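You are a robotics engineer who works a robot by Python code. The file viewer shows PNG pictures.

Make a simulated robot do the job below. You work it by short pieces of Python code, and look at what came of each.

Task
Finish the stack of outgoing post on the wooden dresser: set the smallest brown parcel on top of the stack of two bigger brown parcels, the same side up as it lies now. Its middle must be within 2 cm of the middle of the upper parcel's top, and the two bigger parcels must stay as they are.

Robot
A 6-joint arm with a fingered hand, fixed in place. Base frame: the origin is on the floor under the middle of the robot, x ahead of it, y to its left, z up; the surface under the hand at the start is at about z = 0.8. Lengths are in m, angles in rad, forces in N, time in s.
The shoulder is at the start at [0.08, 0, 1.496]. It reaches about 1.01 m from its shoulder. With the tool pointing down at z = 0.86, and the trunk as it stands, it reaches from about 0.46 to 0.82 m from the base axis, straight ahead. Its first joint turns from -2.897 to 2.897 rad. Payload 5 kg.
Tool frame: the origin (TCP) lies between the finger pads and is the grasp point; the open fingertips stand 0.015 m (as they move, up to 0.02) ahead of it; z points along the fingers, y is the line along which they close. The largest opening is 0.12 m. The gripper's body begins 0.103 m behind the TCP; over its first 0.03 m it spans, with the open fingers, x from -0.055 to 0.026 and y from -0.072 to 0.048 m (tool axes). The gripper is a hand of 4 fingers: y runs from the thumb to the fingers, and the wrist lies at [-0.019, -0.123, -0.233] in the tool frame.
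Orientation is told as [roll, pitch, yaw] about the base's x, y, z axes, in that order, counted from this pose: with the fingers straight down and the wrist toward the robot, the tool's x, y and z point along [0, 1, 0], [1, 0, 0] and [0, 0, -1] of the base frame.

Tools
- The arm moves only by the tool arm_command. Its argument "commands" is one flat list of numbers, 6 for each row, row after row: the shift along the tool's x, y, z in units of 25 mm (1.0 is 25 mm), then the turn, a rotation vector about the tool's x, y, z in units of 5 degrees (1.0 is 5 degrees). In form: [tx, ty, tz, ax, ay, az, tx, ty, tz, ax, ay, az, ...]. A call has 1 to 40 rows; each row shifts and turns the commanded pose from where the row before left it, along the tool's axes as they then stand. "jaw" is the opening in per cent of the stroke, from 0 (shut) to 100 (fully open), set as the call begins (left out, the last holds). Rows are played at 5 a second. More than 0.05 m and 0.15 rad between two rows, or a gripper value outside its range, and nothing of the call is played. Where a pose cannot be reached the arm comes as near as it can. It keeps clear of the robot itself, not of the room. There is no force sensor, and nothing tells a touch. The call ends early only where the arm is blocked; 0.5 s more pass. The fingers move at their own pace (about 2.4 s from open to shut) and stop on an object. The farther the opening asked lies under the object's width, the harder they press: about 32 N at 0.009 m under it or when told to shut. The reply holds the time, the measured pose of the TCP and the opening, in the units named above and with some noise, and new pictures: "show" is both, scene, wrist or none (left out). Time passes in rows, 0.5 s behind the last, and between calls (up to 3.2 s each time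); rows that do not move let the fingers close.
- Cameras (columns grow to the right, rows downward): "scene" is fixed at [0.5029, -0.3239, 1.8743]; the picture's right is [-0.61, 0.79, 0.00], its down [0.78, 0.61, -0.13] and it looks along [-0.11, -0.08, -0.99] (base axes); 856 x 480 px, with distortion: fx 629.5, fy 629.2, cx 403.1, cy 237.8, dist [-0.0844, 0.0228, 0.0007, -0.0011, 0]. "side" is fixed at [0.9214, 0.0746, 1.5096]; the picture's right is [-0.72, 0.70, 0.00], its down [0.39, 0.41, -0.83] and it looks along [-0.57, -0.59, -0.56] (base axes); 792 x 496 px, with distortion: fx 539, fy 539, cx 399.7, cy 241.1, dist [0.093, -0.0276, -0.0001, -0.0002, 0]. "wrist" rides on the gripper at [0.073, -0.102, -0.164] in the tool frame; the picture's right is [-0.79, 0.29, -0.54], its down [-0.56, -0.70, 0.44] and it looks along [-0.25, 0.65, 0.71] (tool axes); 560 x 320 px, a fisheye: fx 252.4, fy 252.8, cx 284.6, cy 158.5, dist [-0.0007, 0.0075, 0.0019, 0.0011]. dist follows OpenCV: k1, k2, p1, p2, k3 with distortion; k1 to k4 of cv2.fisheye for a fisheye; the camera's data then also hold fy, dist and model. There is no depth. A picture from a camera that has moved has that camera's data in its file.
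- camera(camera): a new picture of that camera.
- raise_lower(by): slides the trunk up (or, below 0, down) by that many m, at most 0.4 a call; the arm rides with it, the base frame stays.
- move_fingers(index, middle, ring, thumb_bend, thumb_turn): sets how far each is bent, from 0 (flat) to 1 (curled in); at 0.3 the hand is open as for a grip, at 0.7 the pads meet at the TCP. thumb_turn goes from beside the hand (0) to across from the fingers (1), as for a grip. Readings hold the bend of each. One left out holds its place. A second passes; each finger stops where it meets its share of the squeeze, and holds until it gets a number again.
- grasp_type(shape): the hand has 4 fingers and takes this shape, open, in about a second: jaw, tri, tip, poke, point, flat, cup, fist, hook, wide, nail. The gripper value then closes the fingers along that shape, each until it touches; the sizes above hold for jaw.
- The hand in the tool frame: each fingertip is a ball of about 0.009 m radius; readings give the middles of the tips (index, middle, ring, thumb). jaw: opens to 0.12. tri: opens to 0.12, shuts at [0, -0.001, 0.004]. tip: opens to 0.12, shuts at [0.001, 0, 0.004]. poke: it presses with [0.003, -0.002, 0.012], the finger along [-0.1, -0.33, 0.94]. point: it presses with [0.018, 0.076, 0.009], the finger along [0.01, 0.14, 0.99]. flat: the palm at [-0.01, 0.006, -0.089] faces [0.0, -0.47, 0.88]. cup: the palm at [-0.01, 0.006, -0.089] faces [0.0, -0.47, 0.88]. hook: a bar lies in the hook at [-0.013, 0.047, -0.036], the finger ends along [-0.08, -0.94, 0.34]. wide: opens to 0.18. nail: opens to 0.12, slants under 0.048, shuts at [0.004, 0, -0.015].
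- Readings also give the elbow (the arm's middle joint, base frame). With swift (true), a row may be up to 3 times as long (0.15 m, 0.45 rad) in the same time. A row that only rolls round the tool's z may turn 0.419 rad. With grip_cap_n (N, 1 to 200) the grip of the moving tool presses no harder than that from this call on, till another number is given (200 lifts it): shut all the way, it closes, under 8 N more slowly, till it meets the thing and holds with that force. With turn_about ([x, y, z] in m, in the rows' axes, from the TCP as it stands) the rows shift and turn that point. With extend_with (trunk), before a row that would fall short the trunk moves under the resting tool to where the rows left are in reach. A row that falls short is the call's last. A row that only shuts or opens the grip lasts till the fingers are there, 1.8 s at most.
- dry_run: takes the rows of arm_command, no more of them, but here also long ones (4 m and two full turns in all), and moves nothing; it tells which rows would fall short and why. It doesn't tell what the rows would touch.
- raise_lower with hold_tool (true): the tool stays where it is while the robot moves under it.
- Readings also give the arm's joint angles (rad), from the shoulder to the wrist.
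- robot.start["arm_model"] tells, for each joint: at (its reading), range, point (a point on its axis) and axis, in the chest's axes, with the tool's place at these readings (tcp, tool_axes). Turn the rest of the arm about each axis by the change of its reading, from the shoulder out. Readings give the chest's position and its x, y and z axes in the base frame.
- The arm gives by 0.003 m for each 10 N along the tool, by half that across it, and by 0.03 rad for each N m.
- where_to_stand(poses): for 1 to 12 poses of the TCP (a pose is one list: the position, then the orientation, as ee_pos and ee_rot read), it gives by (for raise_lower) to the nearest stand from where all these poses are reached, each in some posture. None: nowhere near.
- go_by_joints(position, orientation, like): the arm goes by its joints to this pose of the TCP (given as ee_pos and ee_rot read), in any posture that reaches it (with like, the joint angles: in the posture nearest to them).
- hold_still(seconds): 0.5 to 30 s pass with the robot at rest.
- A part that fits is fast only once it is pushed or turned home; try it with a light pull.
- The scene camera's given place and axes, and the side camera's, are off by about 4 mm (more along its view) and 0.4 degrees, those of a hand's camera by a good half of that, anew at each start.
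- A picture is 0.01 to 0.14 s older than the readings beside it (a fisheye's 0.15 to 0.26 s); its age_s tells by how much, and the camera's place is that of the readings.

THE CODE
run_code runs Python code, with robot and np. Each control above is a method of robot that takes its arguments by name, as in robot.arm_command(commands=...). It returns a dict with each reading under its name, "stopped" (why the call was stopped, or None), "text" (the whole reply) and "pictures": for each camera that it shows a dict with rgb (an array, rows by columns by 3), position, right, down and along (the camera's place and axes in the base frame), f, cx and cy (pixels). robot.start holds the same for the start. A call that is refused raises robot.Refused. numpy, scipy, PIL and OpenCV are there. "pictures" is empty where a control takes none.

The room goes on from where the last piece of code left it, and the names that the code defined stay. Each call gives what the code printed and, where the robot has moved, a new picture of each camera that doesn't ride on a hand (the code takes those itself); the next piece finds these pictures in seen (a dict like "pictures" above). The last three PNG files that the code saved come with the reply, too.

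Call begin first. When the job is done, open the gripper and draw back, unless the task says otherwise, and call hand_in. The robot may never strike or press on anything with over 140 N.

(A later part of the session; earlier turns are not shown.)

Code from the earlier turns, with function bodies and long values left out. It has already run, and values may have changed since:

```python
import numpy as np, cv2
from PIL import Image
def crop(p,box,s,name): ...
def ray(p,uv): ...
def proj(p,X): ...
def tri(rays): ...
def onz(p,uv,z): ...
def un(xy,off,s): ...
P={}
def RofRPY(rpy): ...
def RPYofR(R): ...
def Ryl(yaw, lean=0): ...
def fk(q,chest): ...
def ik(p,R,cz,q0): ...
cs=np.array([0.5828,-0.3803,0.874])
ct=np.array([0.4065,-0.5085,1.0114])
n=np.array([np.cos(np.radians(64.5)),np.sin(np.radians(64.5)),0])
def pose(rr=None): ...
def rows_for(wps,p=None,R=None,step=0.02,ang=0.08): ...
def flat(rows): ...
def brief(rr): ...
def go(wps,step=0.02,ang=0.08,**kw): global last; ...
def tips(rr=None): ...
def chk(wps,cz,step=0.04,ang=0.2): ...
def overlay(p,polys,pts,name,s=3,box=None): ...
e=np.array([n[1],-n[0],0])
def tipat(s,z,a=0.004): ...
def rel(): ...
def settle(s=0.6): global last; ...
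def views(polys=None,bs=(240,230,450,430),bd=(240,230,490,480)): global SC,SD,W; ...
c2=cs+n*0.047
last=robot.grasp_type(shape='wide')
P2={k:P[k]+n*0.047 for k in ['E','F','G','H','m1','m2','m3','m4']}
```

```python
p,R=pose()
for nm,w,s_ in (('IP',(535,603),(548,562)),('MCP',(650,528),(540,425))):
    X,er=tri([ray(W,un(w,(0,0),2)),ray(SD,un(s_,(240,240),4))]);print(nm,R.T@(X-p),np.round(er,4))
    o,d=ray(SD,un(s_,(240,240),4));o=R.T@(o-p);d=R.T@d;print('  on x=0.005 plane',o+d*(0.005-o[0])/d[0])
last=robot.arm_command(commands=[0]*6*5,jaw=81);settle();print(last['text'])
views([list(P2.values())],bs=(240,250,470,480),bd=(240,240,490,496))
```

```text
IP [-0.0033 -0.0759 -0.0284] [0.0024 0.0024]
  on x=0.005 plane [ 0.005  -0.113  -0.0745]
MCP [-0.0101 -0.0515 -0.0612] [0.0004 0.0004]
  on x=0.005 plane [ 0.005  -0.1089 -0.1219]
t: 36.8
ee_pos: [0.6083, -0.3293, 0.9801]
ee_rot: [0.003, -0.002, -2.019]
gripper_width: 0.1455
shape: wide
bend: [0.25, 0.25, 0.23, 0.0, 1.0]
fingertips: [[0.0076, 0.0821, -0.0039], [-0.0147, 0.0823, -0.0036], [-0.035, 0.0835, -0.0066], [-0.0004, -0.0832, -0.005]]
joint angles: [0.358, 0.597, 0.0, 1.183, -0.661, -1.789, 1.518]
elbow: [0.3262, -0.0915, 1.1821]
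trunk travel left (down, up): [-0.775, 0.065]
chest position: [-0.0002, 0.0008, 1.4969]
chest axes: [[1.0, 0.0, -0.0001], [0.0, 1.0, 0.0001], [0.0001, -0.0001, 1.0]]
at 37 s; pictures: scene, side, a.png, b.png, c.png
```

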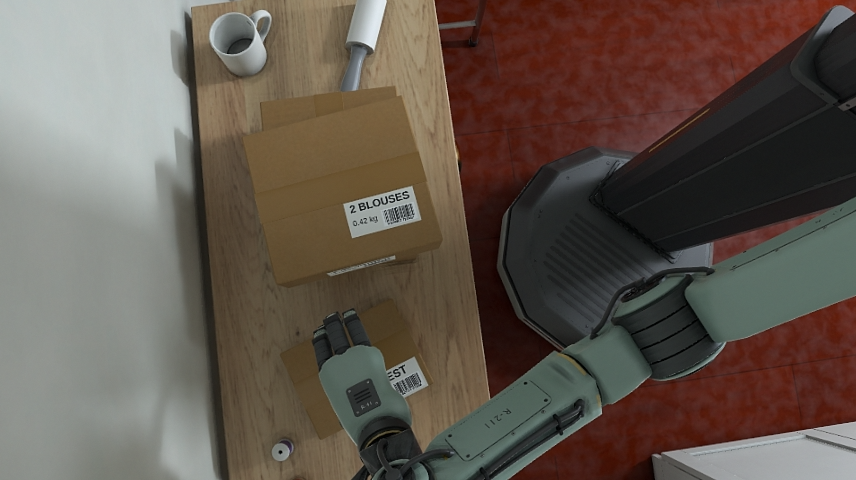

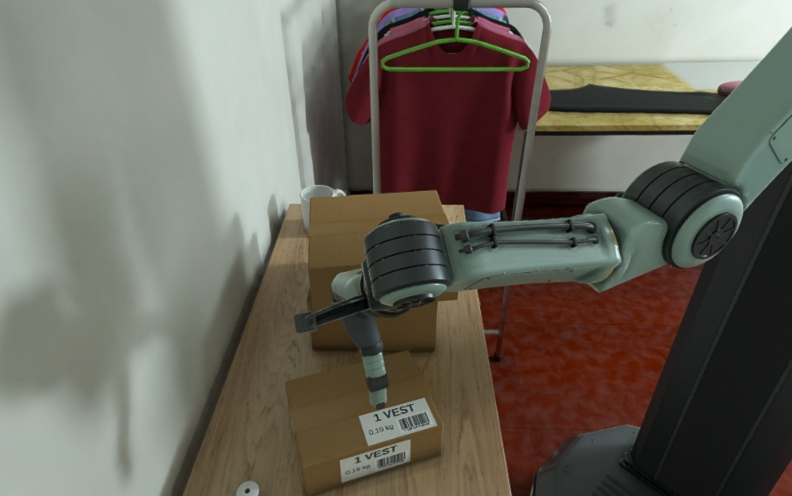

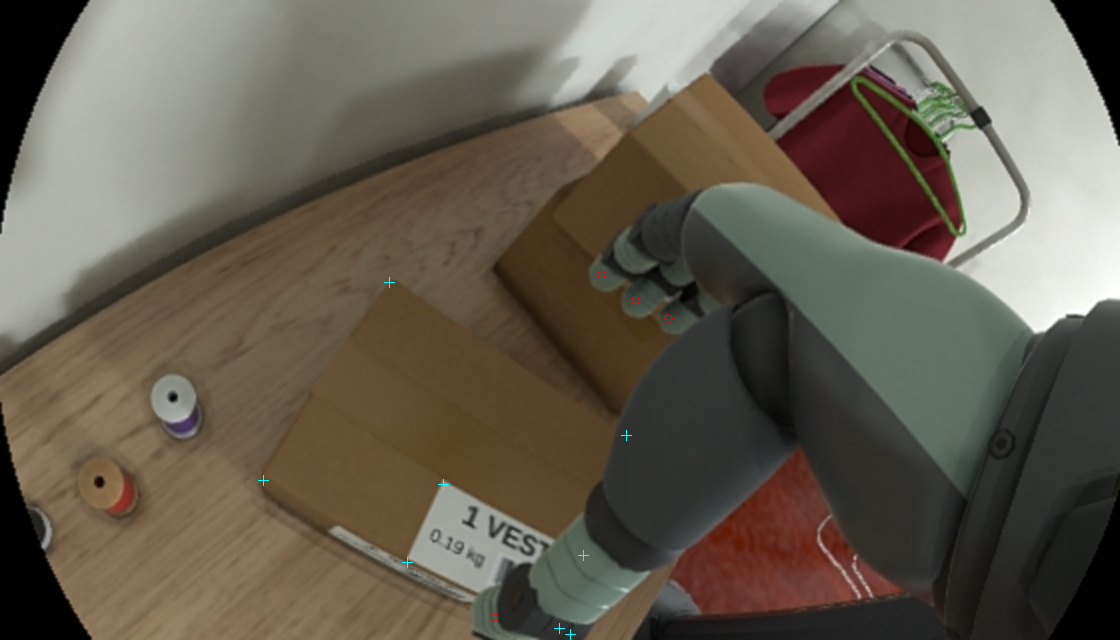

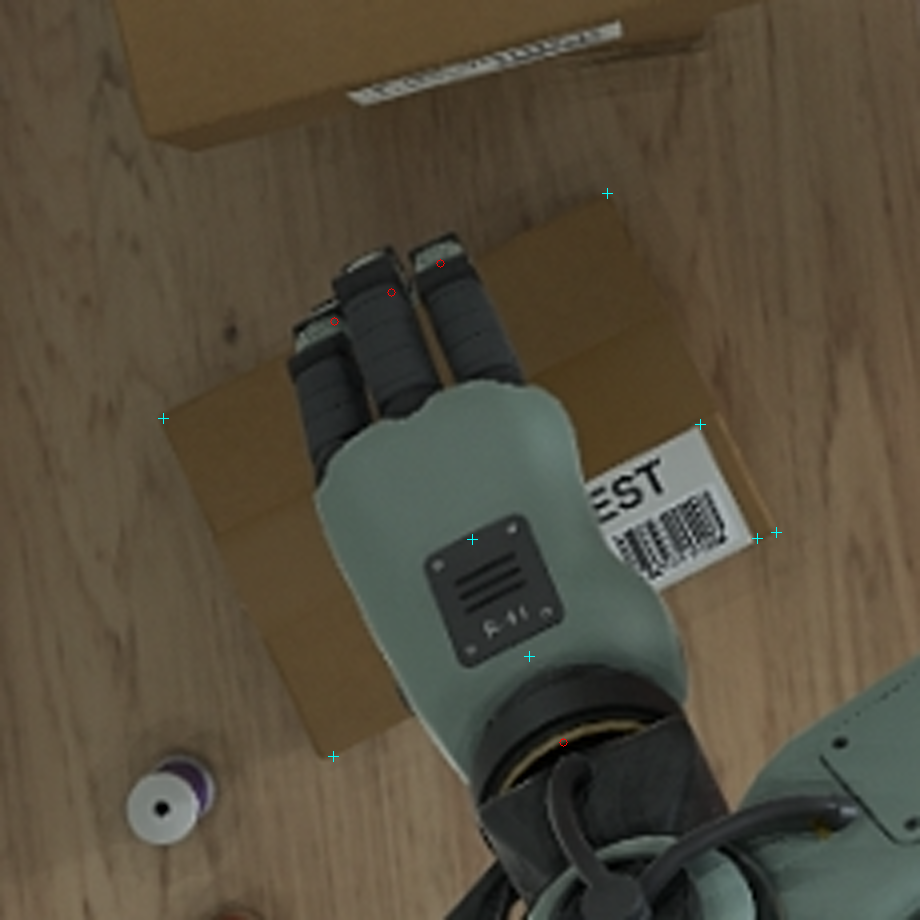

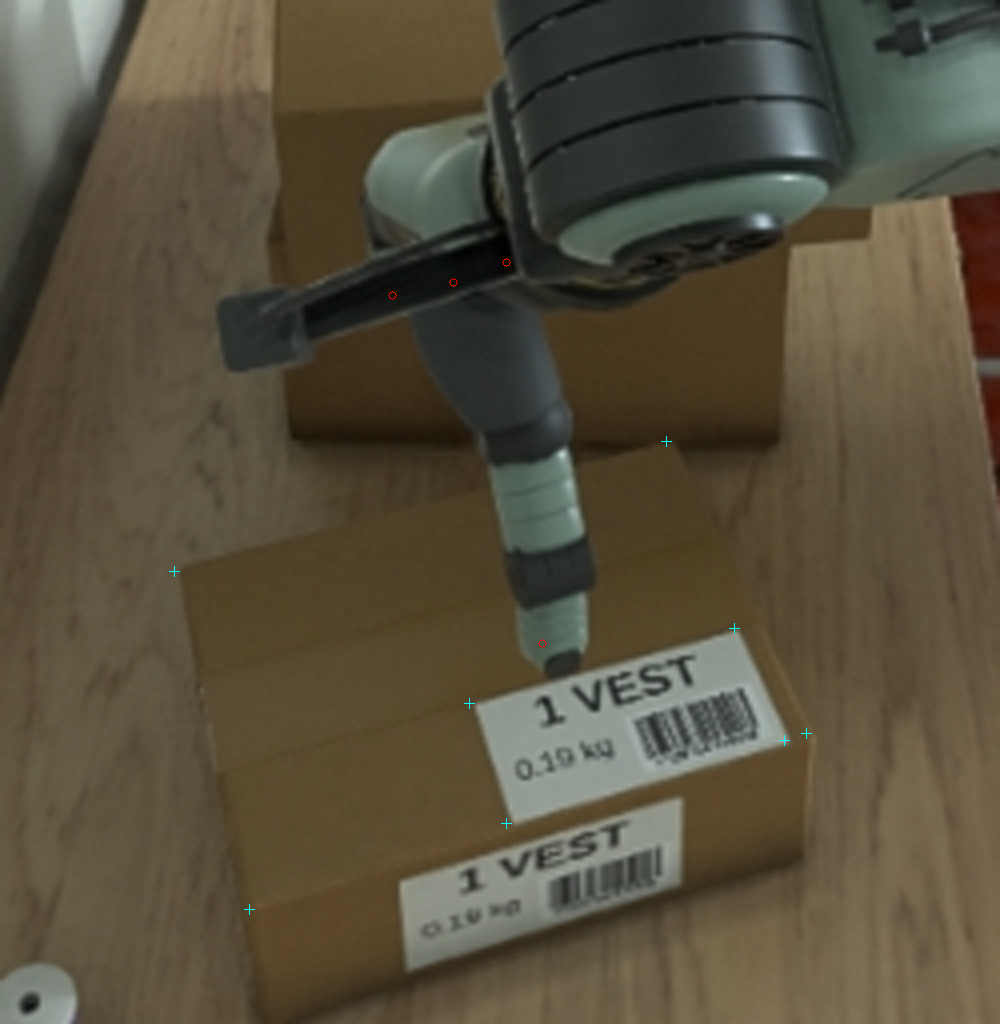

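```python
go([(np.r_[0.615,-0.32,1.06],Ryl(-115.5)),(np.r_[0.615,-0.32,1.08],Ryl(-38))],step=0.02,ang=0.1);settle()
def profile(name):
    SD=robot.camera(camera='side')['pictures']['side'];p,R=pose()
    s=4000;ys=np.arange(-0.13,0.13,1/s);zs=np.arange(-0.14,0.03,1/s)
    Y,Z=np.meshgrid(ys,zs);X=p+np.stack([Y*0+0.0,Y,Z],-1).reshape(-1,3)@R.T
    uv=proj(SD,X).reshape(len(zs),len(ys),2).astype(np.float32)
    im=cv2.remap(SD['rgb'],uv[...,0],uv[...,1],cv2.INTER_CUBIC)
    im=np.clip(im*1.4,0,255).astype(np.uint8)
    for y in (-0.0736,0.0736): cv2.line(im,(int((y+.13)*s),0),(int((y+.13)*s),700),(0,255,255),1)
    for z in (0,-0.02,-0.04): cv2.line(im,(0,int((z+.14)*s)),(1100,int((z+.14)*s)),(255,255,0),1)
    for t in np.array(last['fingertips'])[[0,3]]: cv2.circle(im,(int((t[1]+.13)*s),int((t[2]+.14)*s)),36,(255,0,0),1)
    Image.fromarray(im).save(name)
profile('a.png')
last=robot.arm_command(commands=[0]*6*5,jaw=92);settle();print(last['fingertips'],last['gripper_width']);profile('b.png')
```

```text
stopped None | t 41.0 pos [0.6144, -0.3192, 1.08] rot [  0.2   0.3 -37.6] w 0.1455 bend [0.25, 0.25, 0.23, 0.0, 1.0] q [0.55, 0.428, 0.0, 1.785, -0.063, -1.574, 0.086] chest 1.4969
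[[0.008, 0.0912, -0.0122], [-0.0138, 0.092, -0.0109], [-0.0365, 0.0921, -0.0164], [0.0, -0.0939, -0.0124]] 0.1655
at 44 s; pictures: scene, side, a.png, b.png
```

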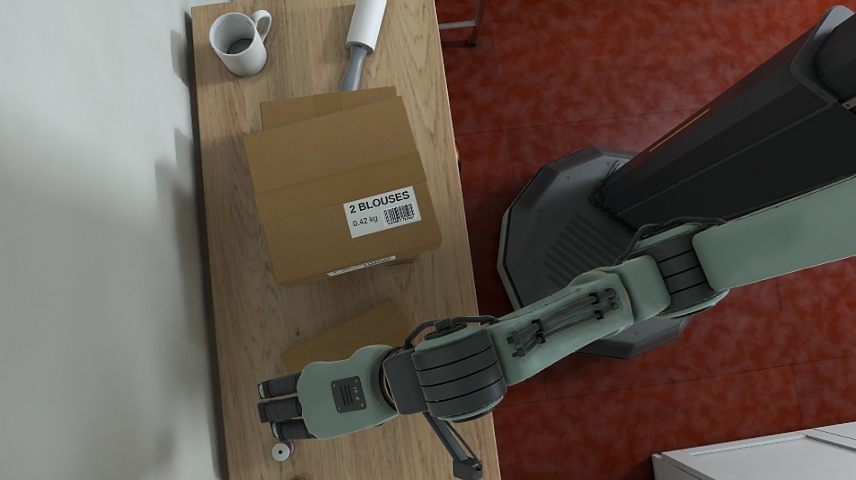

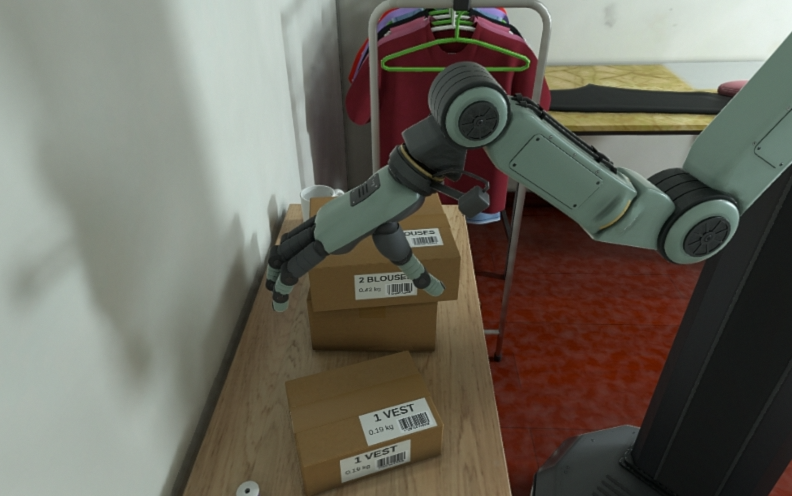

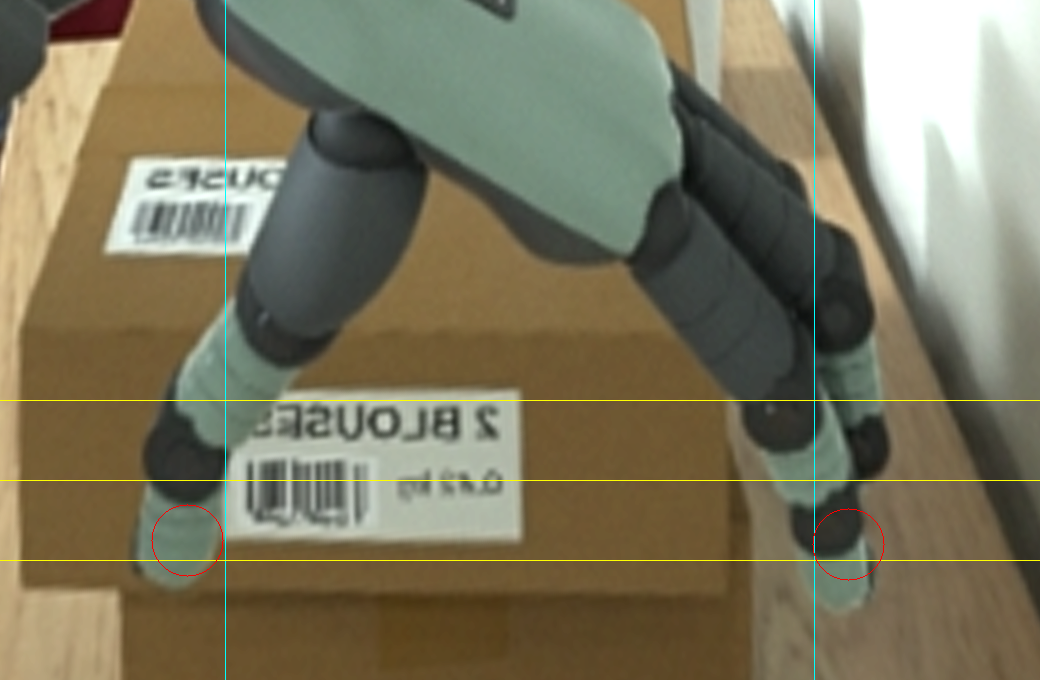

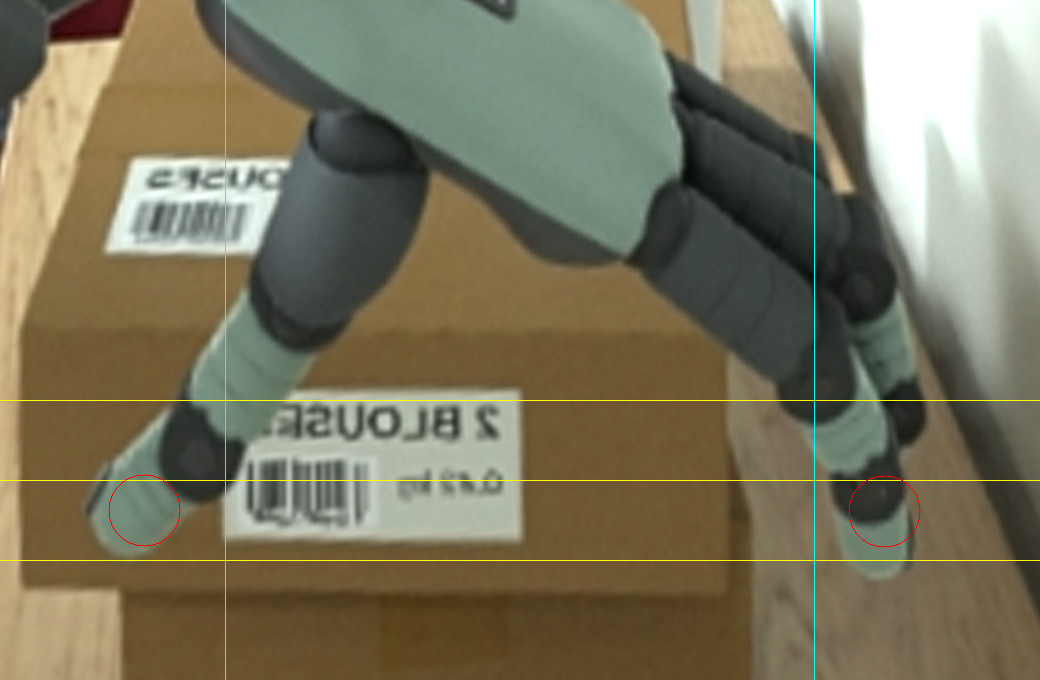

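```python
Rg=Ryl(-115.5)
g=c2+e*0.002+n*0.002
go([(np.r_[0.615,-0.32,1.06],Rg)],step=0.02,ang=0.1,jaw=96)
go([(np.r_[g[:2],0.98],Rg),(np.r_[g[:2],0.895],Rg)],step=0.015);settle()
go([(np.r_[g[:2],0.880],Rg)],step=0.005);settle()
def rel2():
    t=tips();print('tips s,a,z',np.c_[(t-c2)@n,(t-c2)@e,t[:,2]].round(4).tolist())
rel2()
views([list(P2.values())],bs=(240,250,470,480),bd=(240,240,490,496))
```

```text
stopped None | t 47.0 pos [0.6156, -0.3217, 1.0599] rot [   0.2    0.1 -115.4] w 0.1711 bend [0.16, 0.18, 0.15, 0.0, 1.0] q [0.34, 0.649, 0.0, 1.33, -0.7, -1.951, 1.398] chest 1.4969
stopped None | t 49.9 pos [0.6066, -0.3343, 0.897] rot [   0.     0.1 -115.6] w 0.1711 bend [0.16, 0.18, 0.15, 0.0, 1.0] q [0.367, 0.604, 0.0, 0.923, -0.642, -1.583, 1.658] chest 1.4969
stopped None | t 51.7 pos [0.6048, -0.3383, 0.8789] rot [   0.     0.1 -115.6] w 0.1711 bend [0.16, 0.18, 0.15, 0.0, 1.0] q [0.372, 0.618, 0.0, 0.85, -0.642, -1.531, 1.691] chest 1.4969
tips s,a,z [[-0.0938, 0.0099, 0.8956], [-0.0939, -0.0122, 0.8953], [-0.095, -0.0345, 0.8991], [0.0983, 0.002, 0.8964]]
at 52 s; pictures: scene, side, a.png, b.png, c.png
```

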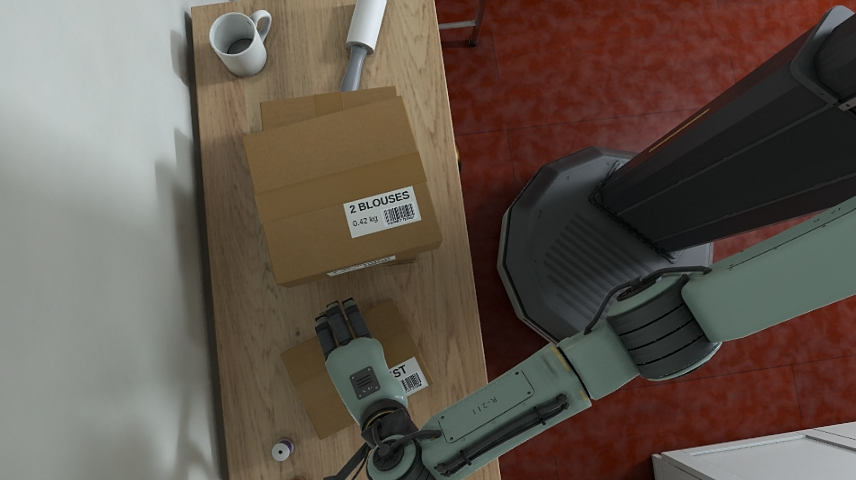

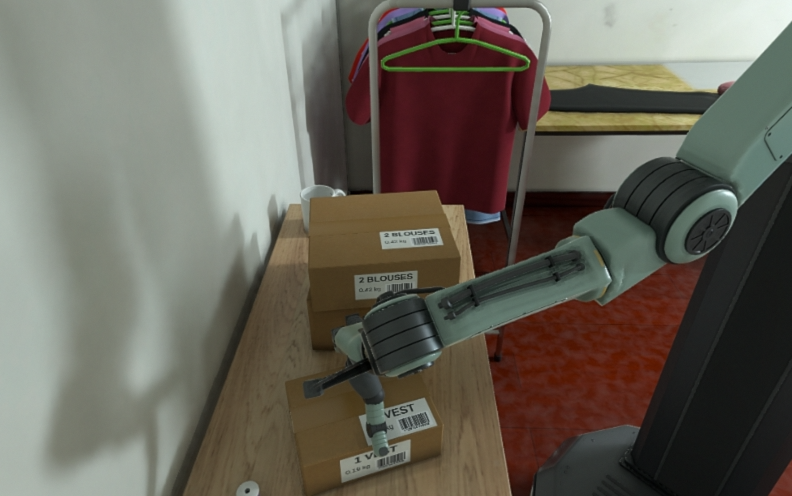

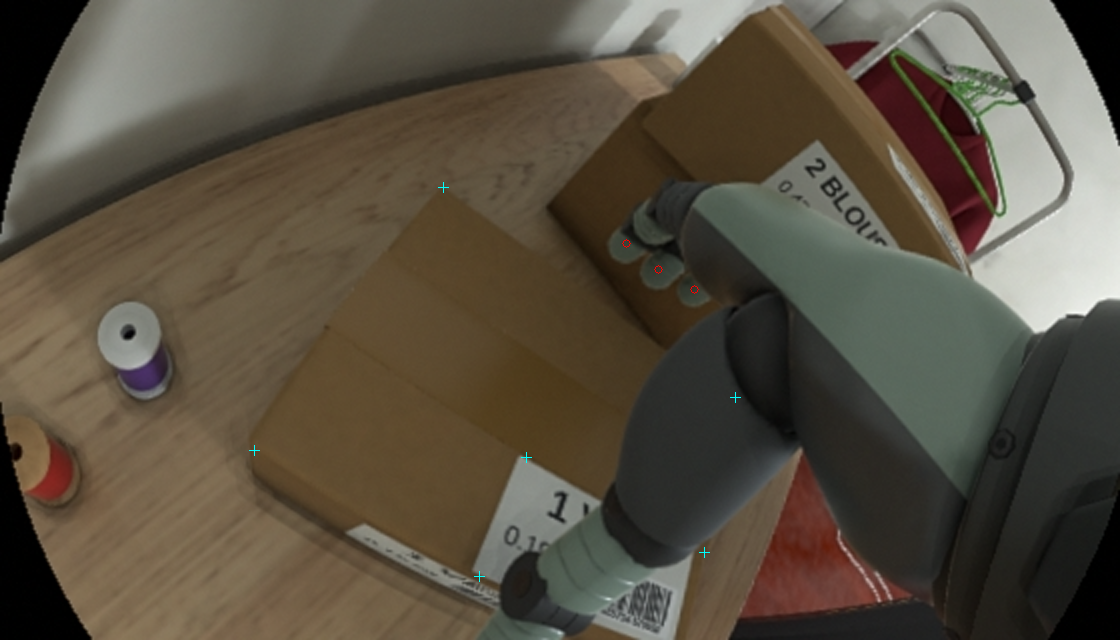

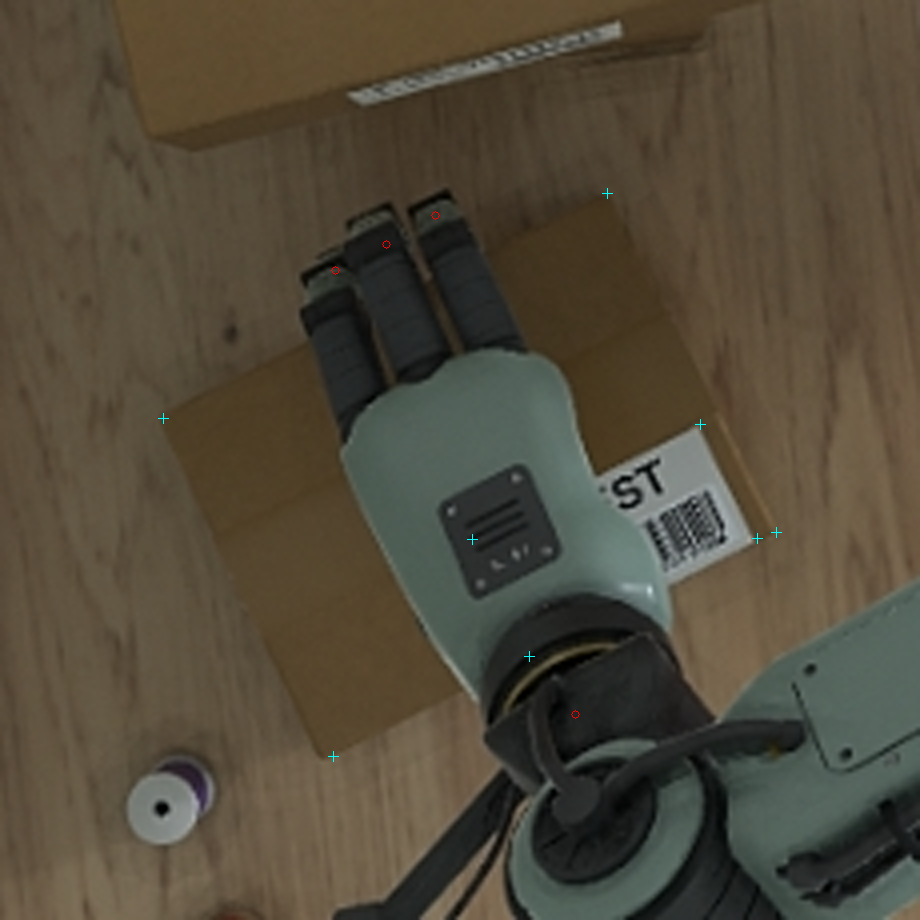

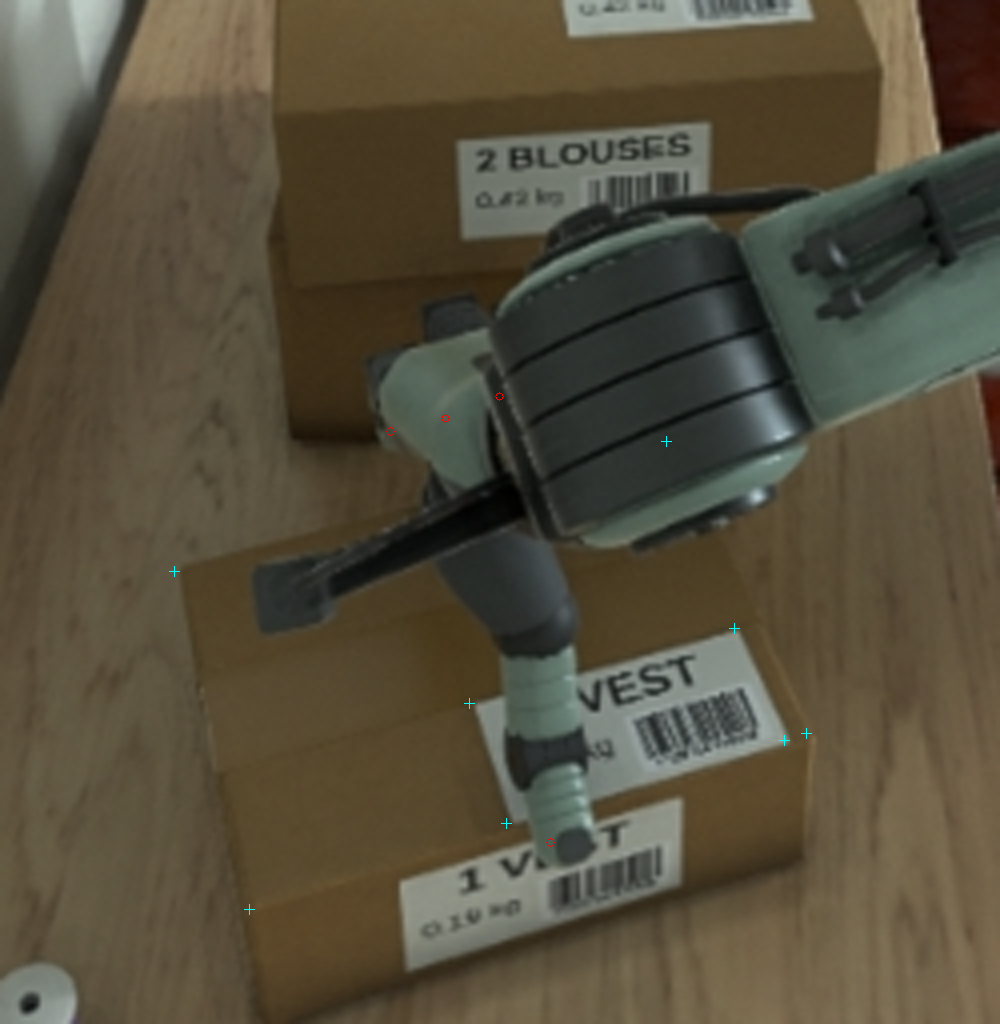

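```python
go([(np.r_[g[:2],0.859],Rg)],step=0.004);settle();rel2()
last=robot.arm_command(commands=[0]*6*3,jaw=87,grip_cap_n=16);settle();brief(last);rel2()
go([(np.r_[(g-n*0.001)[:2],0.8525],Rg)],step=0.003);settle();rel2()
last=robot.arm_command(commands=[0]*6*8,jaw=60,grip_cap_n=16);settle();print(last['text']);rel2()
views([list(P2.values())],bs=(240,250,470,480),bd=(240,240,490,496))
```

```text
stopped None | t 53.7 pos [0.6053, -0.3377, 0.8571] rot [   0.     0.1 -115.5] w 0.1711 bend [0.16, 0.18, 0.15, 0.0, 1.0] q [0.372, 0.642, 0.0, 0.738, -0.648, -1.461, 1.744] chest 1.4969
tips s,a,z [[-0.094, 0.0101, 0.8725], [-0.0941, -0.012, 0.8722], [-0.0953, -0.0343, 0.876], [0.0981, 0.0022, 0.8733]]
stopped None | t 57.0 pos [0.605, -0.3382, 0.8594] rot [   0.1    0.1 -115.6] w 0.1519 bend [0.23, 0.24, 0.23, 0.0, 1.0] q [0.372, 0.642, 0.0, 0.74, -0.648, -1.463, 1.742] chest 1.4969
tips s,a,z [[-0.0849, 0.0098, 0.8649], [-0.0828, -0.0125, 0.8642], [-0.0832, -0.0336, 0.8671], [0.0871, 0.0019, 0.8663]]
stopped None | t 57.8 pos [0.6054, -0.3369, 0.8535] rot [   0.1   -0.1 -115.5] w 0.1519 bend [0.23, 0.23, 0.22, 0.0, 1.0] q [0.372, 0.649, 0.0, 0.71, -0.649, -1.445, 1.758] chest 1.497
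tips s,a,z [[-0.0828, 0.0095, 0.8602], [-0.0815, -0.0127, 0.8583], [-0.0818, -0.0338, 0.8617], [0.0885, 0.0017, 0.8604]]
t: 60.9
ee_pos: [0.6056, -0.3367, 0.854]
ee_rot: [0.004, 0.0, -2.016]
gripper_width: 0.149
shape: wide
bend: [0.24, 0.24, 0.23, 0.0, 1.0]
fingertips: [[0.0077, 0.0837, -0.0057], [-0.0136, 0.0831, -0.0042], [-0.036, 0.0827, -0.008], [-0.0003, -0.0828, -0.0064]]
joint angles: [0.37, 0.649, 0.0, 0.714, -0.649, -1.445, 1.758]
elbow: [0.3405, -0.0978, 1.1942]
trunk travel left (down, up): [-0.775, 0.065]
chest position: [-0.0007, -0.0003, 1.4958]
chest axes: [[1.0, 0.0, 0.0004], [0.0, 1.0, -0.0001], [-0.0004, 0.0001, 1.0]]
tips s,a,z [[-0.0815, 0.0095, 0.8597], [-0.0809, -0.0118, 0.8581], [-0.0805, -0.0342, 0.8619], [0.085, 0.0015, 0.8604]]
at 61 s; pictures: scene, side, a.png, b.png, c.png
```

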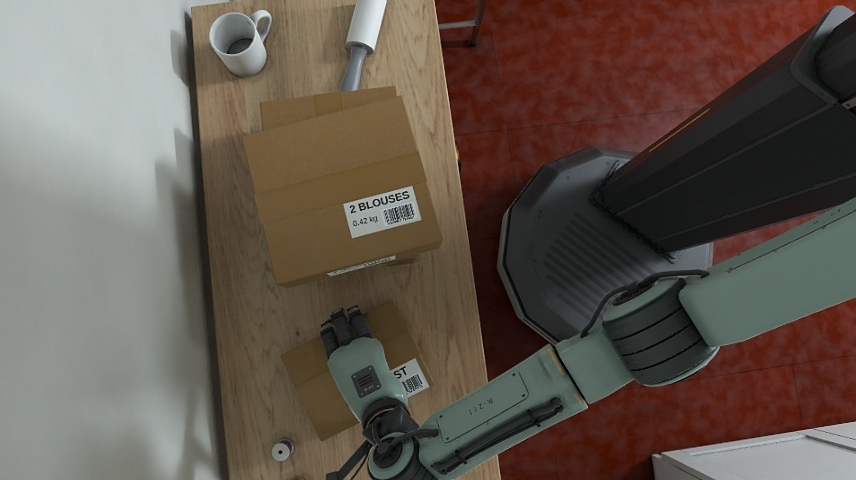

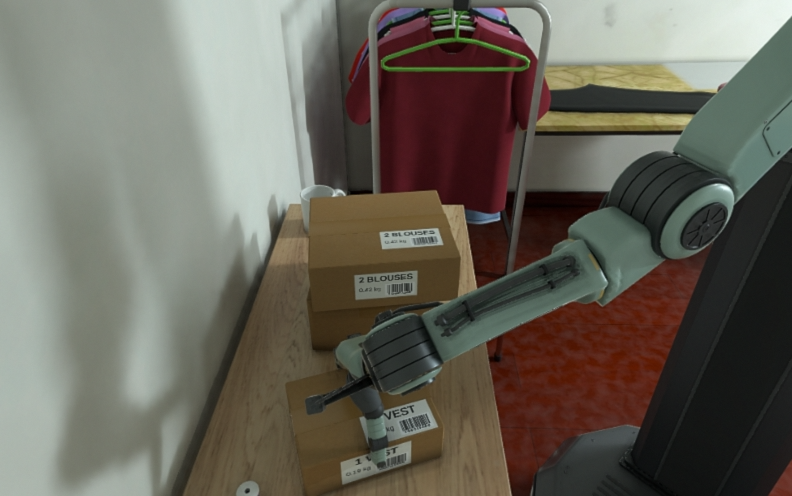

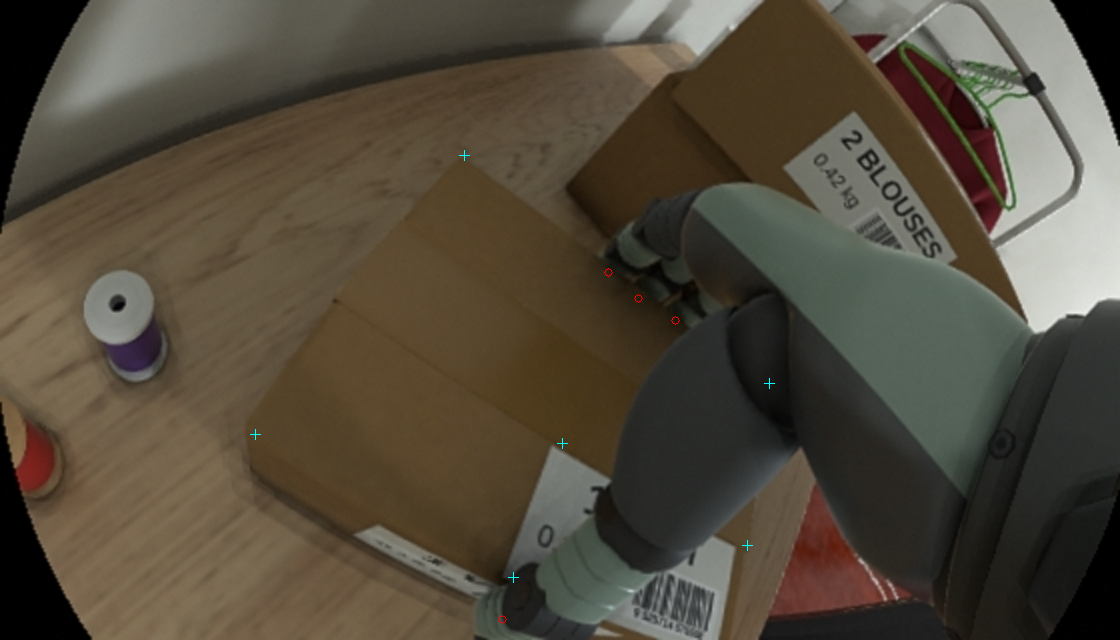

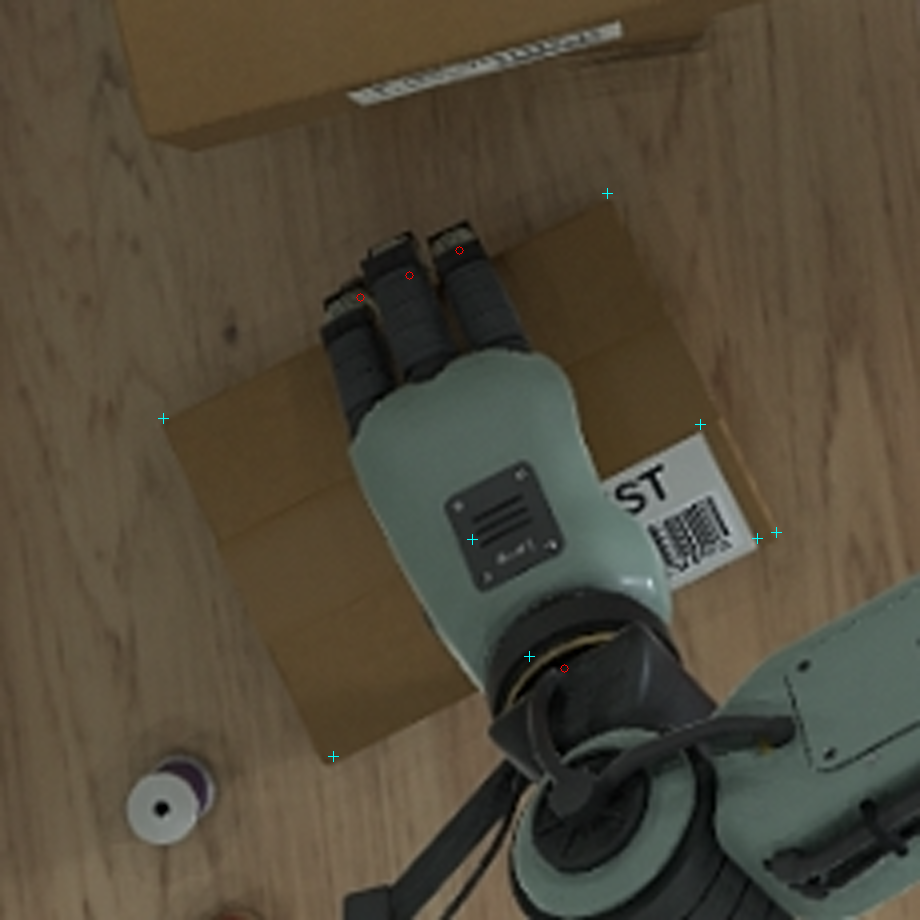

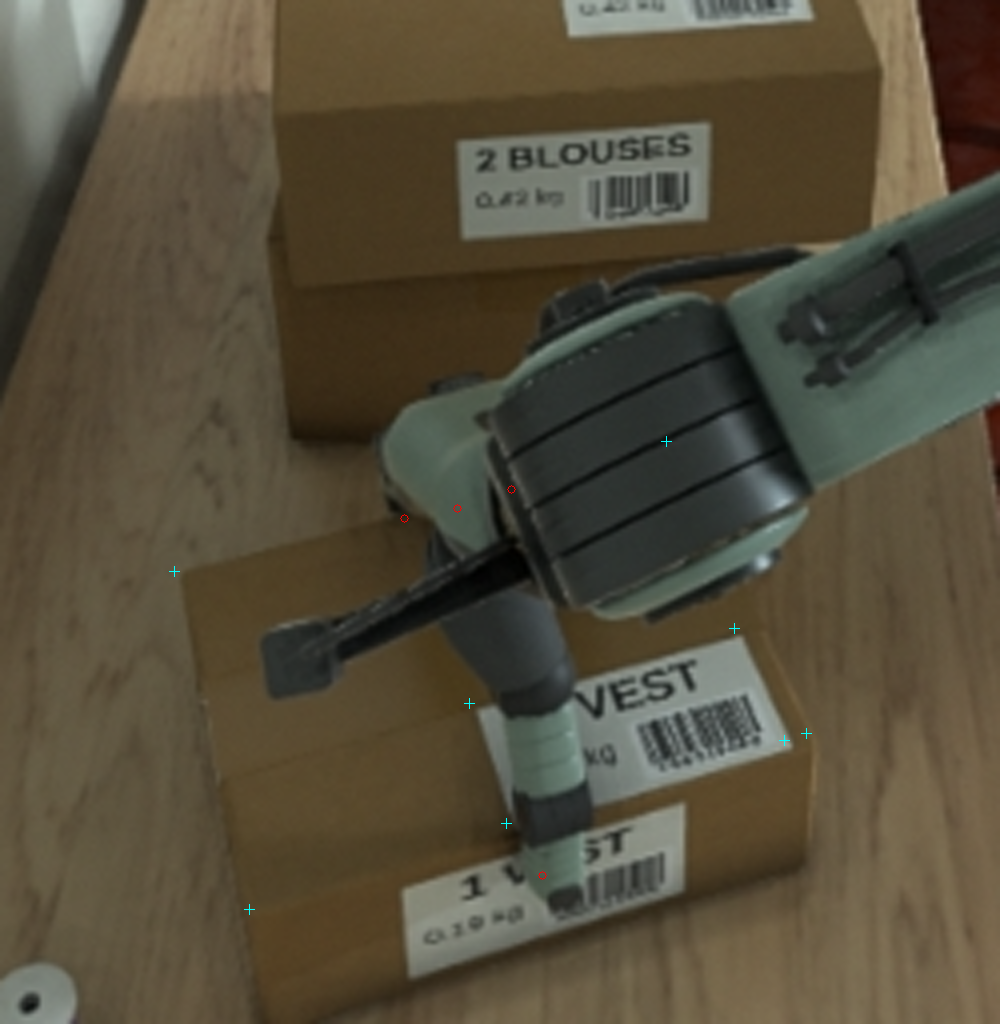

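```python
pg,Rgm=pose();Wg=W
P3={k:v+n*0.002 for k,v in P2.items()}
PT={k:Rgm.T@(v-pg) for k,v in P3.items()}
def held():
    p,R=pose();return [R@v+p for v in PT.values()]
go([(pg+[0,0,0.025],Rg)],step=0.004);settle(1.5);brief(last);print(last['fingertips'])
views([held()],bs=(240,250,470,480),bd=(240,240,490,496))
```

```text
stopped None | t 62.7 pos [0.6057, -0.3377, 0.8755] rot [  -0.5   -0.1 -115.5] w 0.1484 bend [0.24, 0.24, 0.23, 0.0, 1.0] q [0.37, 0.627, 0.0, 0.822, -0.644, -1.524, 1.7] chest 1.4959
stopped None | t 64.2 pos [0.6054, -0.3377, 0.8754] rot [  -0.5   -0.1 -115.5] w 0.1484 bend [0.24, 0.24, 0.23, 0.0, 1.0] q [0.37, 0.627, 0.0, 0.822, -0.644, -1.524, 1.7] chest 1.4959
[[0.0076, 0.083, -0.0057], [-0.0136, 0.0831, -0.0042], [-0.0365, 0.0822, -0.0076], [-0.0003, -0.0828, -0.0064]]
at 64 s; pictures: scene, side, a.png, b.png, c.png
```

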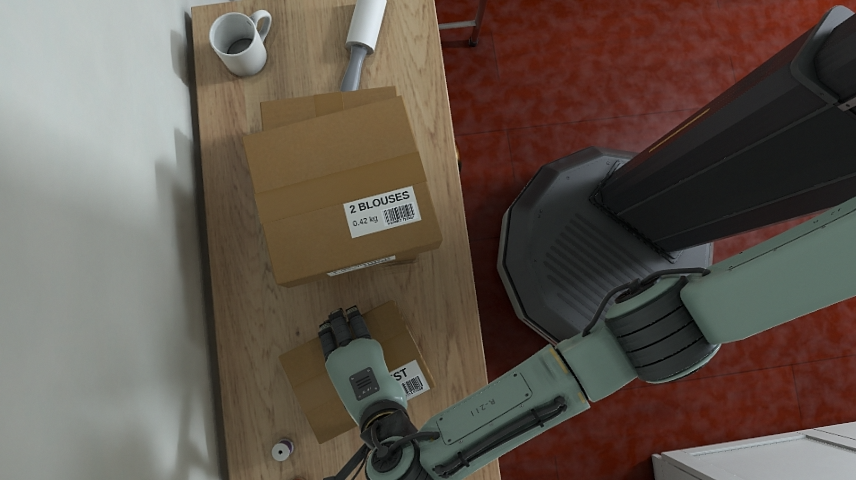

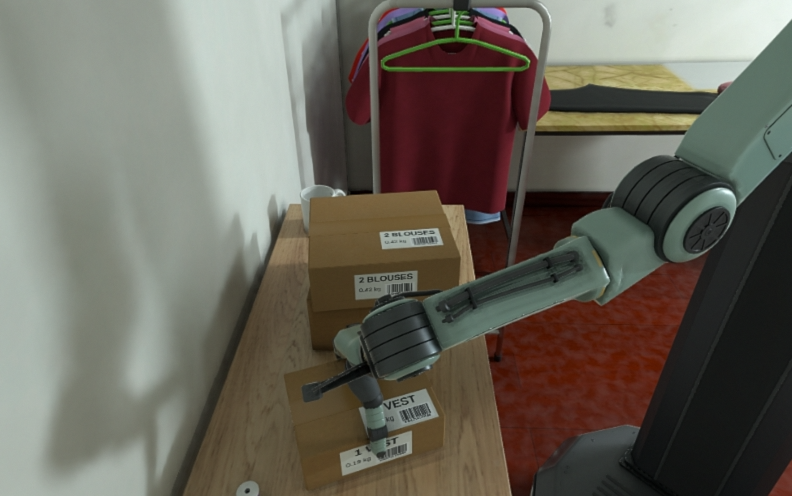

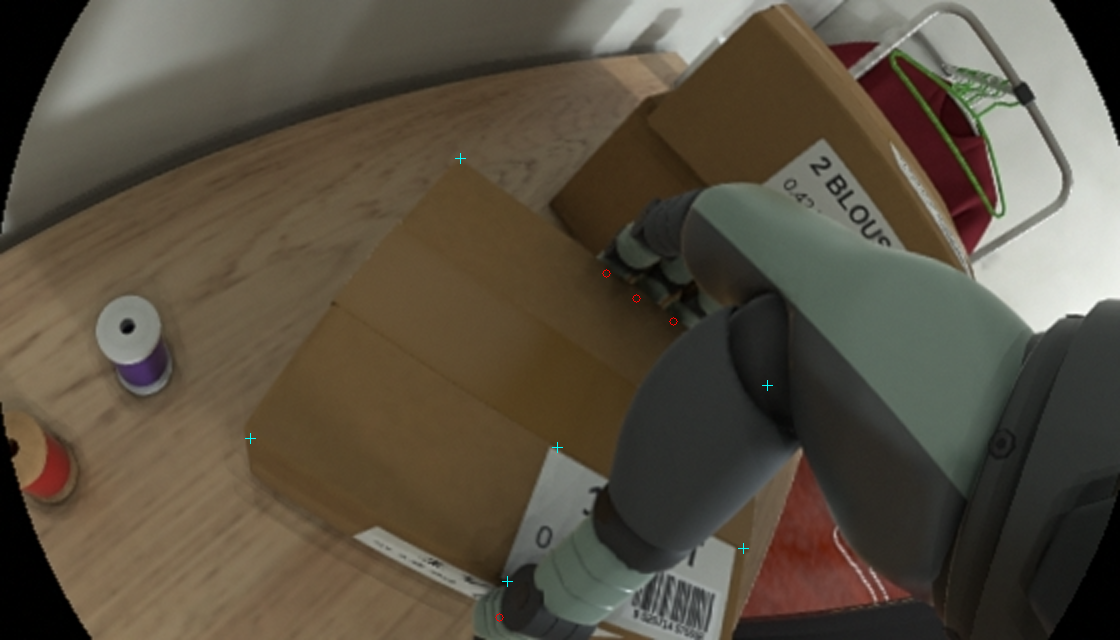

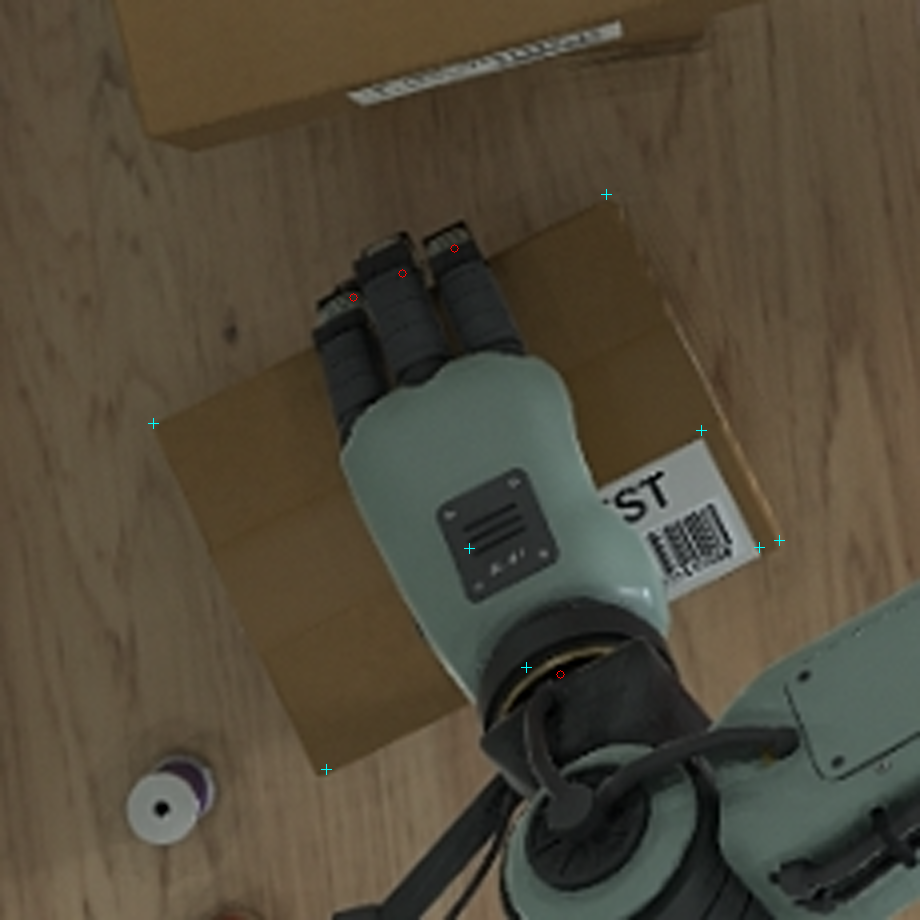

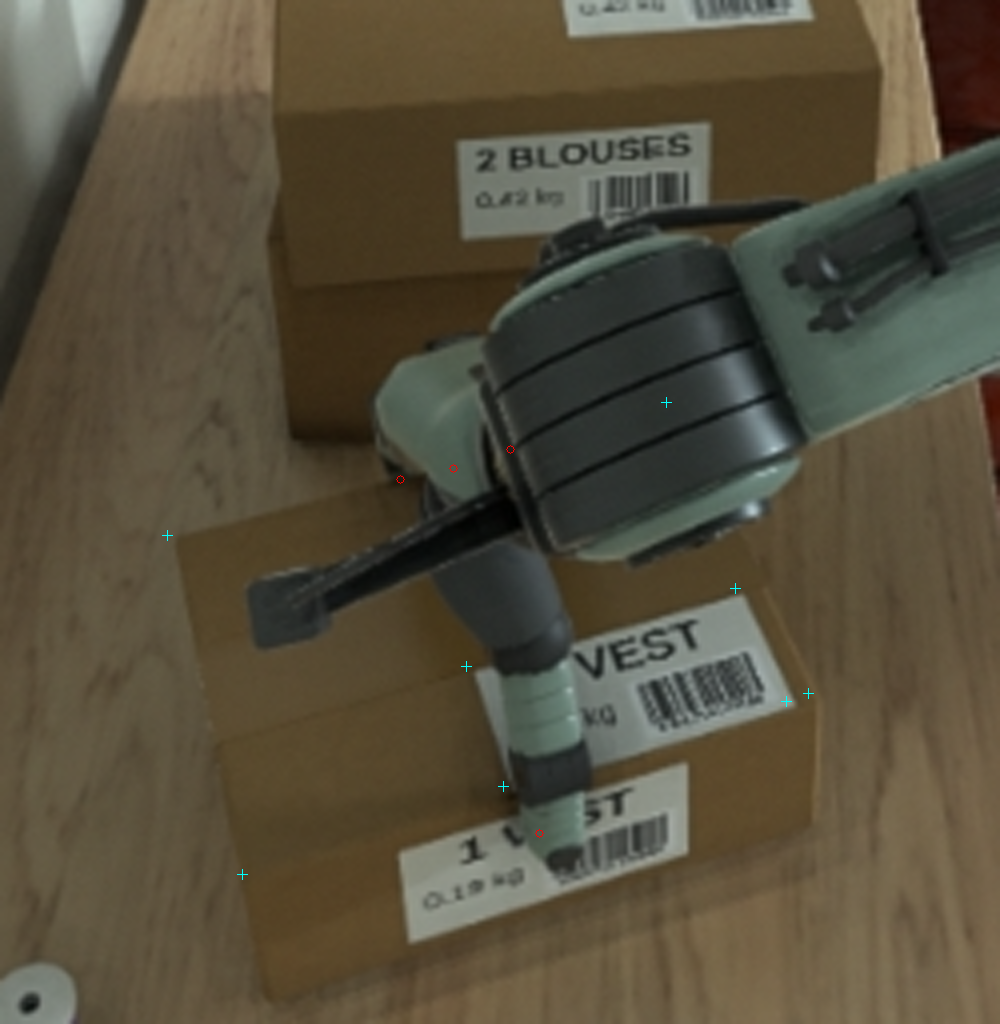

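```python
go([(np.r_[pg[:2],1.05],Rg)],step=0.01);settle()
last=robot.raise_lower(by=0.055);settle();brief(last)
cT=np.mean([PT[k] for k in 'EFGH'],0);print('top centre in tool',cT)
Rp=Ryl(-126.8)
tp=ct-Rp@cT;print(tp)
wps=[(np.r_[tp[:2],1.105],Rp)]
chk(wps,last['chest position'][2])
print(robot.dry_run(commands=flat(rows_for(wps+[(np.r_[tp[:2],1.06],Rp),(np.r_[tp[:2],1.15],Rp)])))['text'])
views([held(),[P[k] for k in 'ABCD']],bs=(220,230,470,480),bd=(240,180,520,460))
```

```text
stopped None | t 68.3 pos [0.6045, -0.3369, 1.0514] rot [   0.5    0.1 -115.5] w 0.1487 bend [0.24, 0.24, 0.23, 0.0, 1.0] q [0.372, 0.627, 0.0, 1.34, -0.689, -1.922, 1.384] chest 1.4959
stopped None | t 70.7 pos [0.6042, -0.3379, 1.1047] rot [   0.3    0.3 -115.6] w 0.1486 bend [0.24, 0.24, 0.23, 0.0, 1.0] q [0.372, 0.627, 0.0, 1.34, -0.689, -1.922, 1.384] chest 1.552
top centre in tool [-0.0017  0.0001 -0.02  ]
[ 0.408  -0.5094  0.9914]
[ 0.576 -0.362  1.105] [   0.    0. -117.] [ 0.43  0.6   0.    1.39 -0.69 -1.92  1.35] 0.0 el [ 0.32 -0.11  1.24] wr [ 0.61 -0.24  1.34]
[ 0.548 -0.387  1.105] [   0.    0. -119.] [ 0.49  0.57  0.    1.44 -0.69 -1.92  1.31] 0.0 el [ 0.3  -0.12  1.23] wr [ 0.59 -0.27  1.34]
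[ 0.52  -0.411  1.105] [   0.    0. -120.] [ 0.55  0.55  0.    1.47 -0.69 -1.91  1.28] 0.0 el [ 0.29 -0.13  1.22] wr [ 0.56 -0.3   1.34]
[ 0.492 -0.436  1.105] [   0.    0. -122.] [ 0.61  0.53  0.    1.5  -0.69 -1.9   1.24] 0.0 el [ 0.28 -0.14  1.22] wr [ 0.54 -0.32  1.34]
[ 0.464 -0.46   1.105] [   0.    0. -124.] [ 0.67  0.52  0.    1.52 -0.68 -1.89  1.21] 0.0 el [ 0.26 -0.15  1.22] wr [ 0.52 -0.35  1.34]
[ 0.436 -0.485  1.105] [   0.    0. -125.] [ 0.74  0.52  0.    1.53 -0.67 -1.87  1.18] 0.0 el [ 0.25 -0.16  1.22] wr [ 0.49 -0.37  1.34]
[ 0.408 -0.509  1.105] [   0.    0. -127.] [ 0.8   0.52  0.    1.52 -0.67 -1.85  1.16] 0.0 el [ 0.24 -0.17  1.22] wr [ 0.47 -0.4   1.34]
every row is in reach
fingertips at the last pose, as now bent (base frame): [[0.365, -0.58, 1.157], [0.347, -0.567, 1.157], [0.331, -0.554, 1.159], [0.457, -0.442, 1.157]]
at 71 s; pictures: scene, side, a.png, b.png, c.png
```

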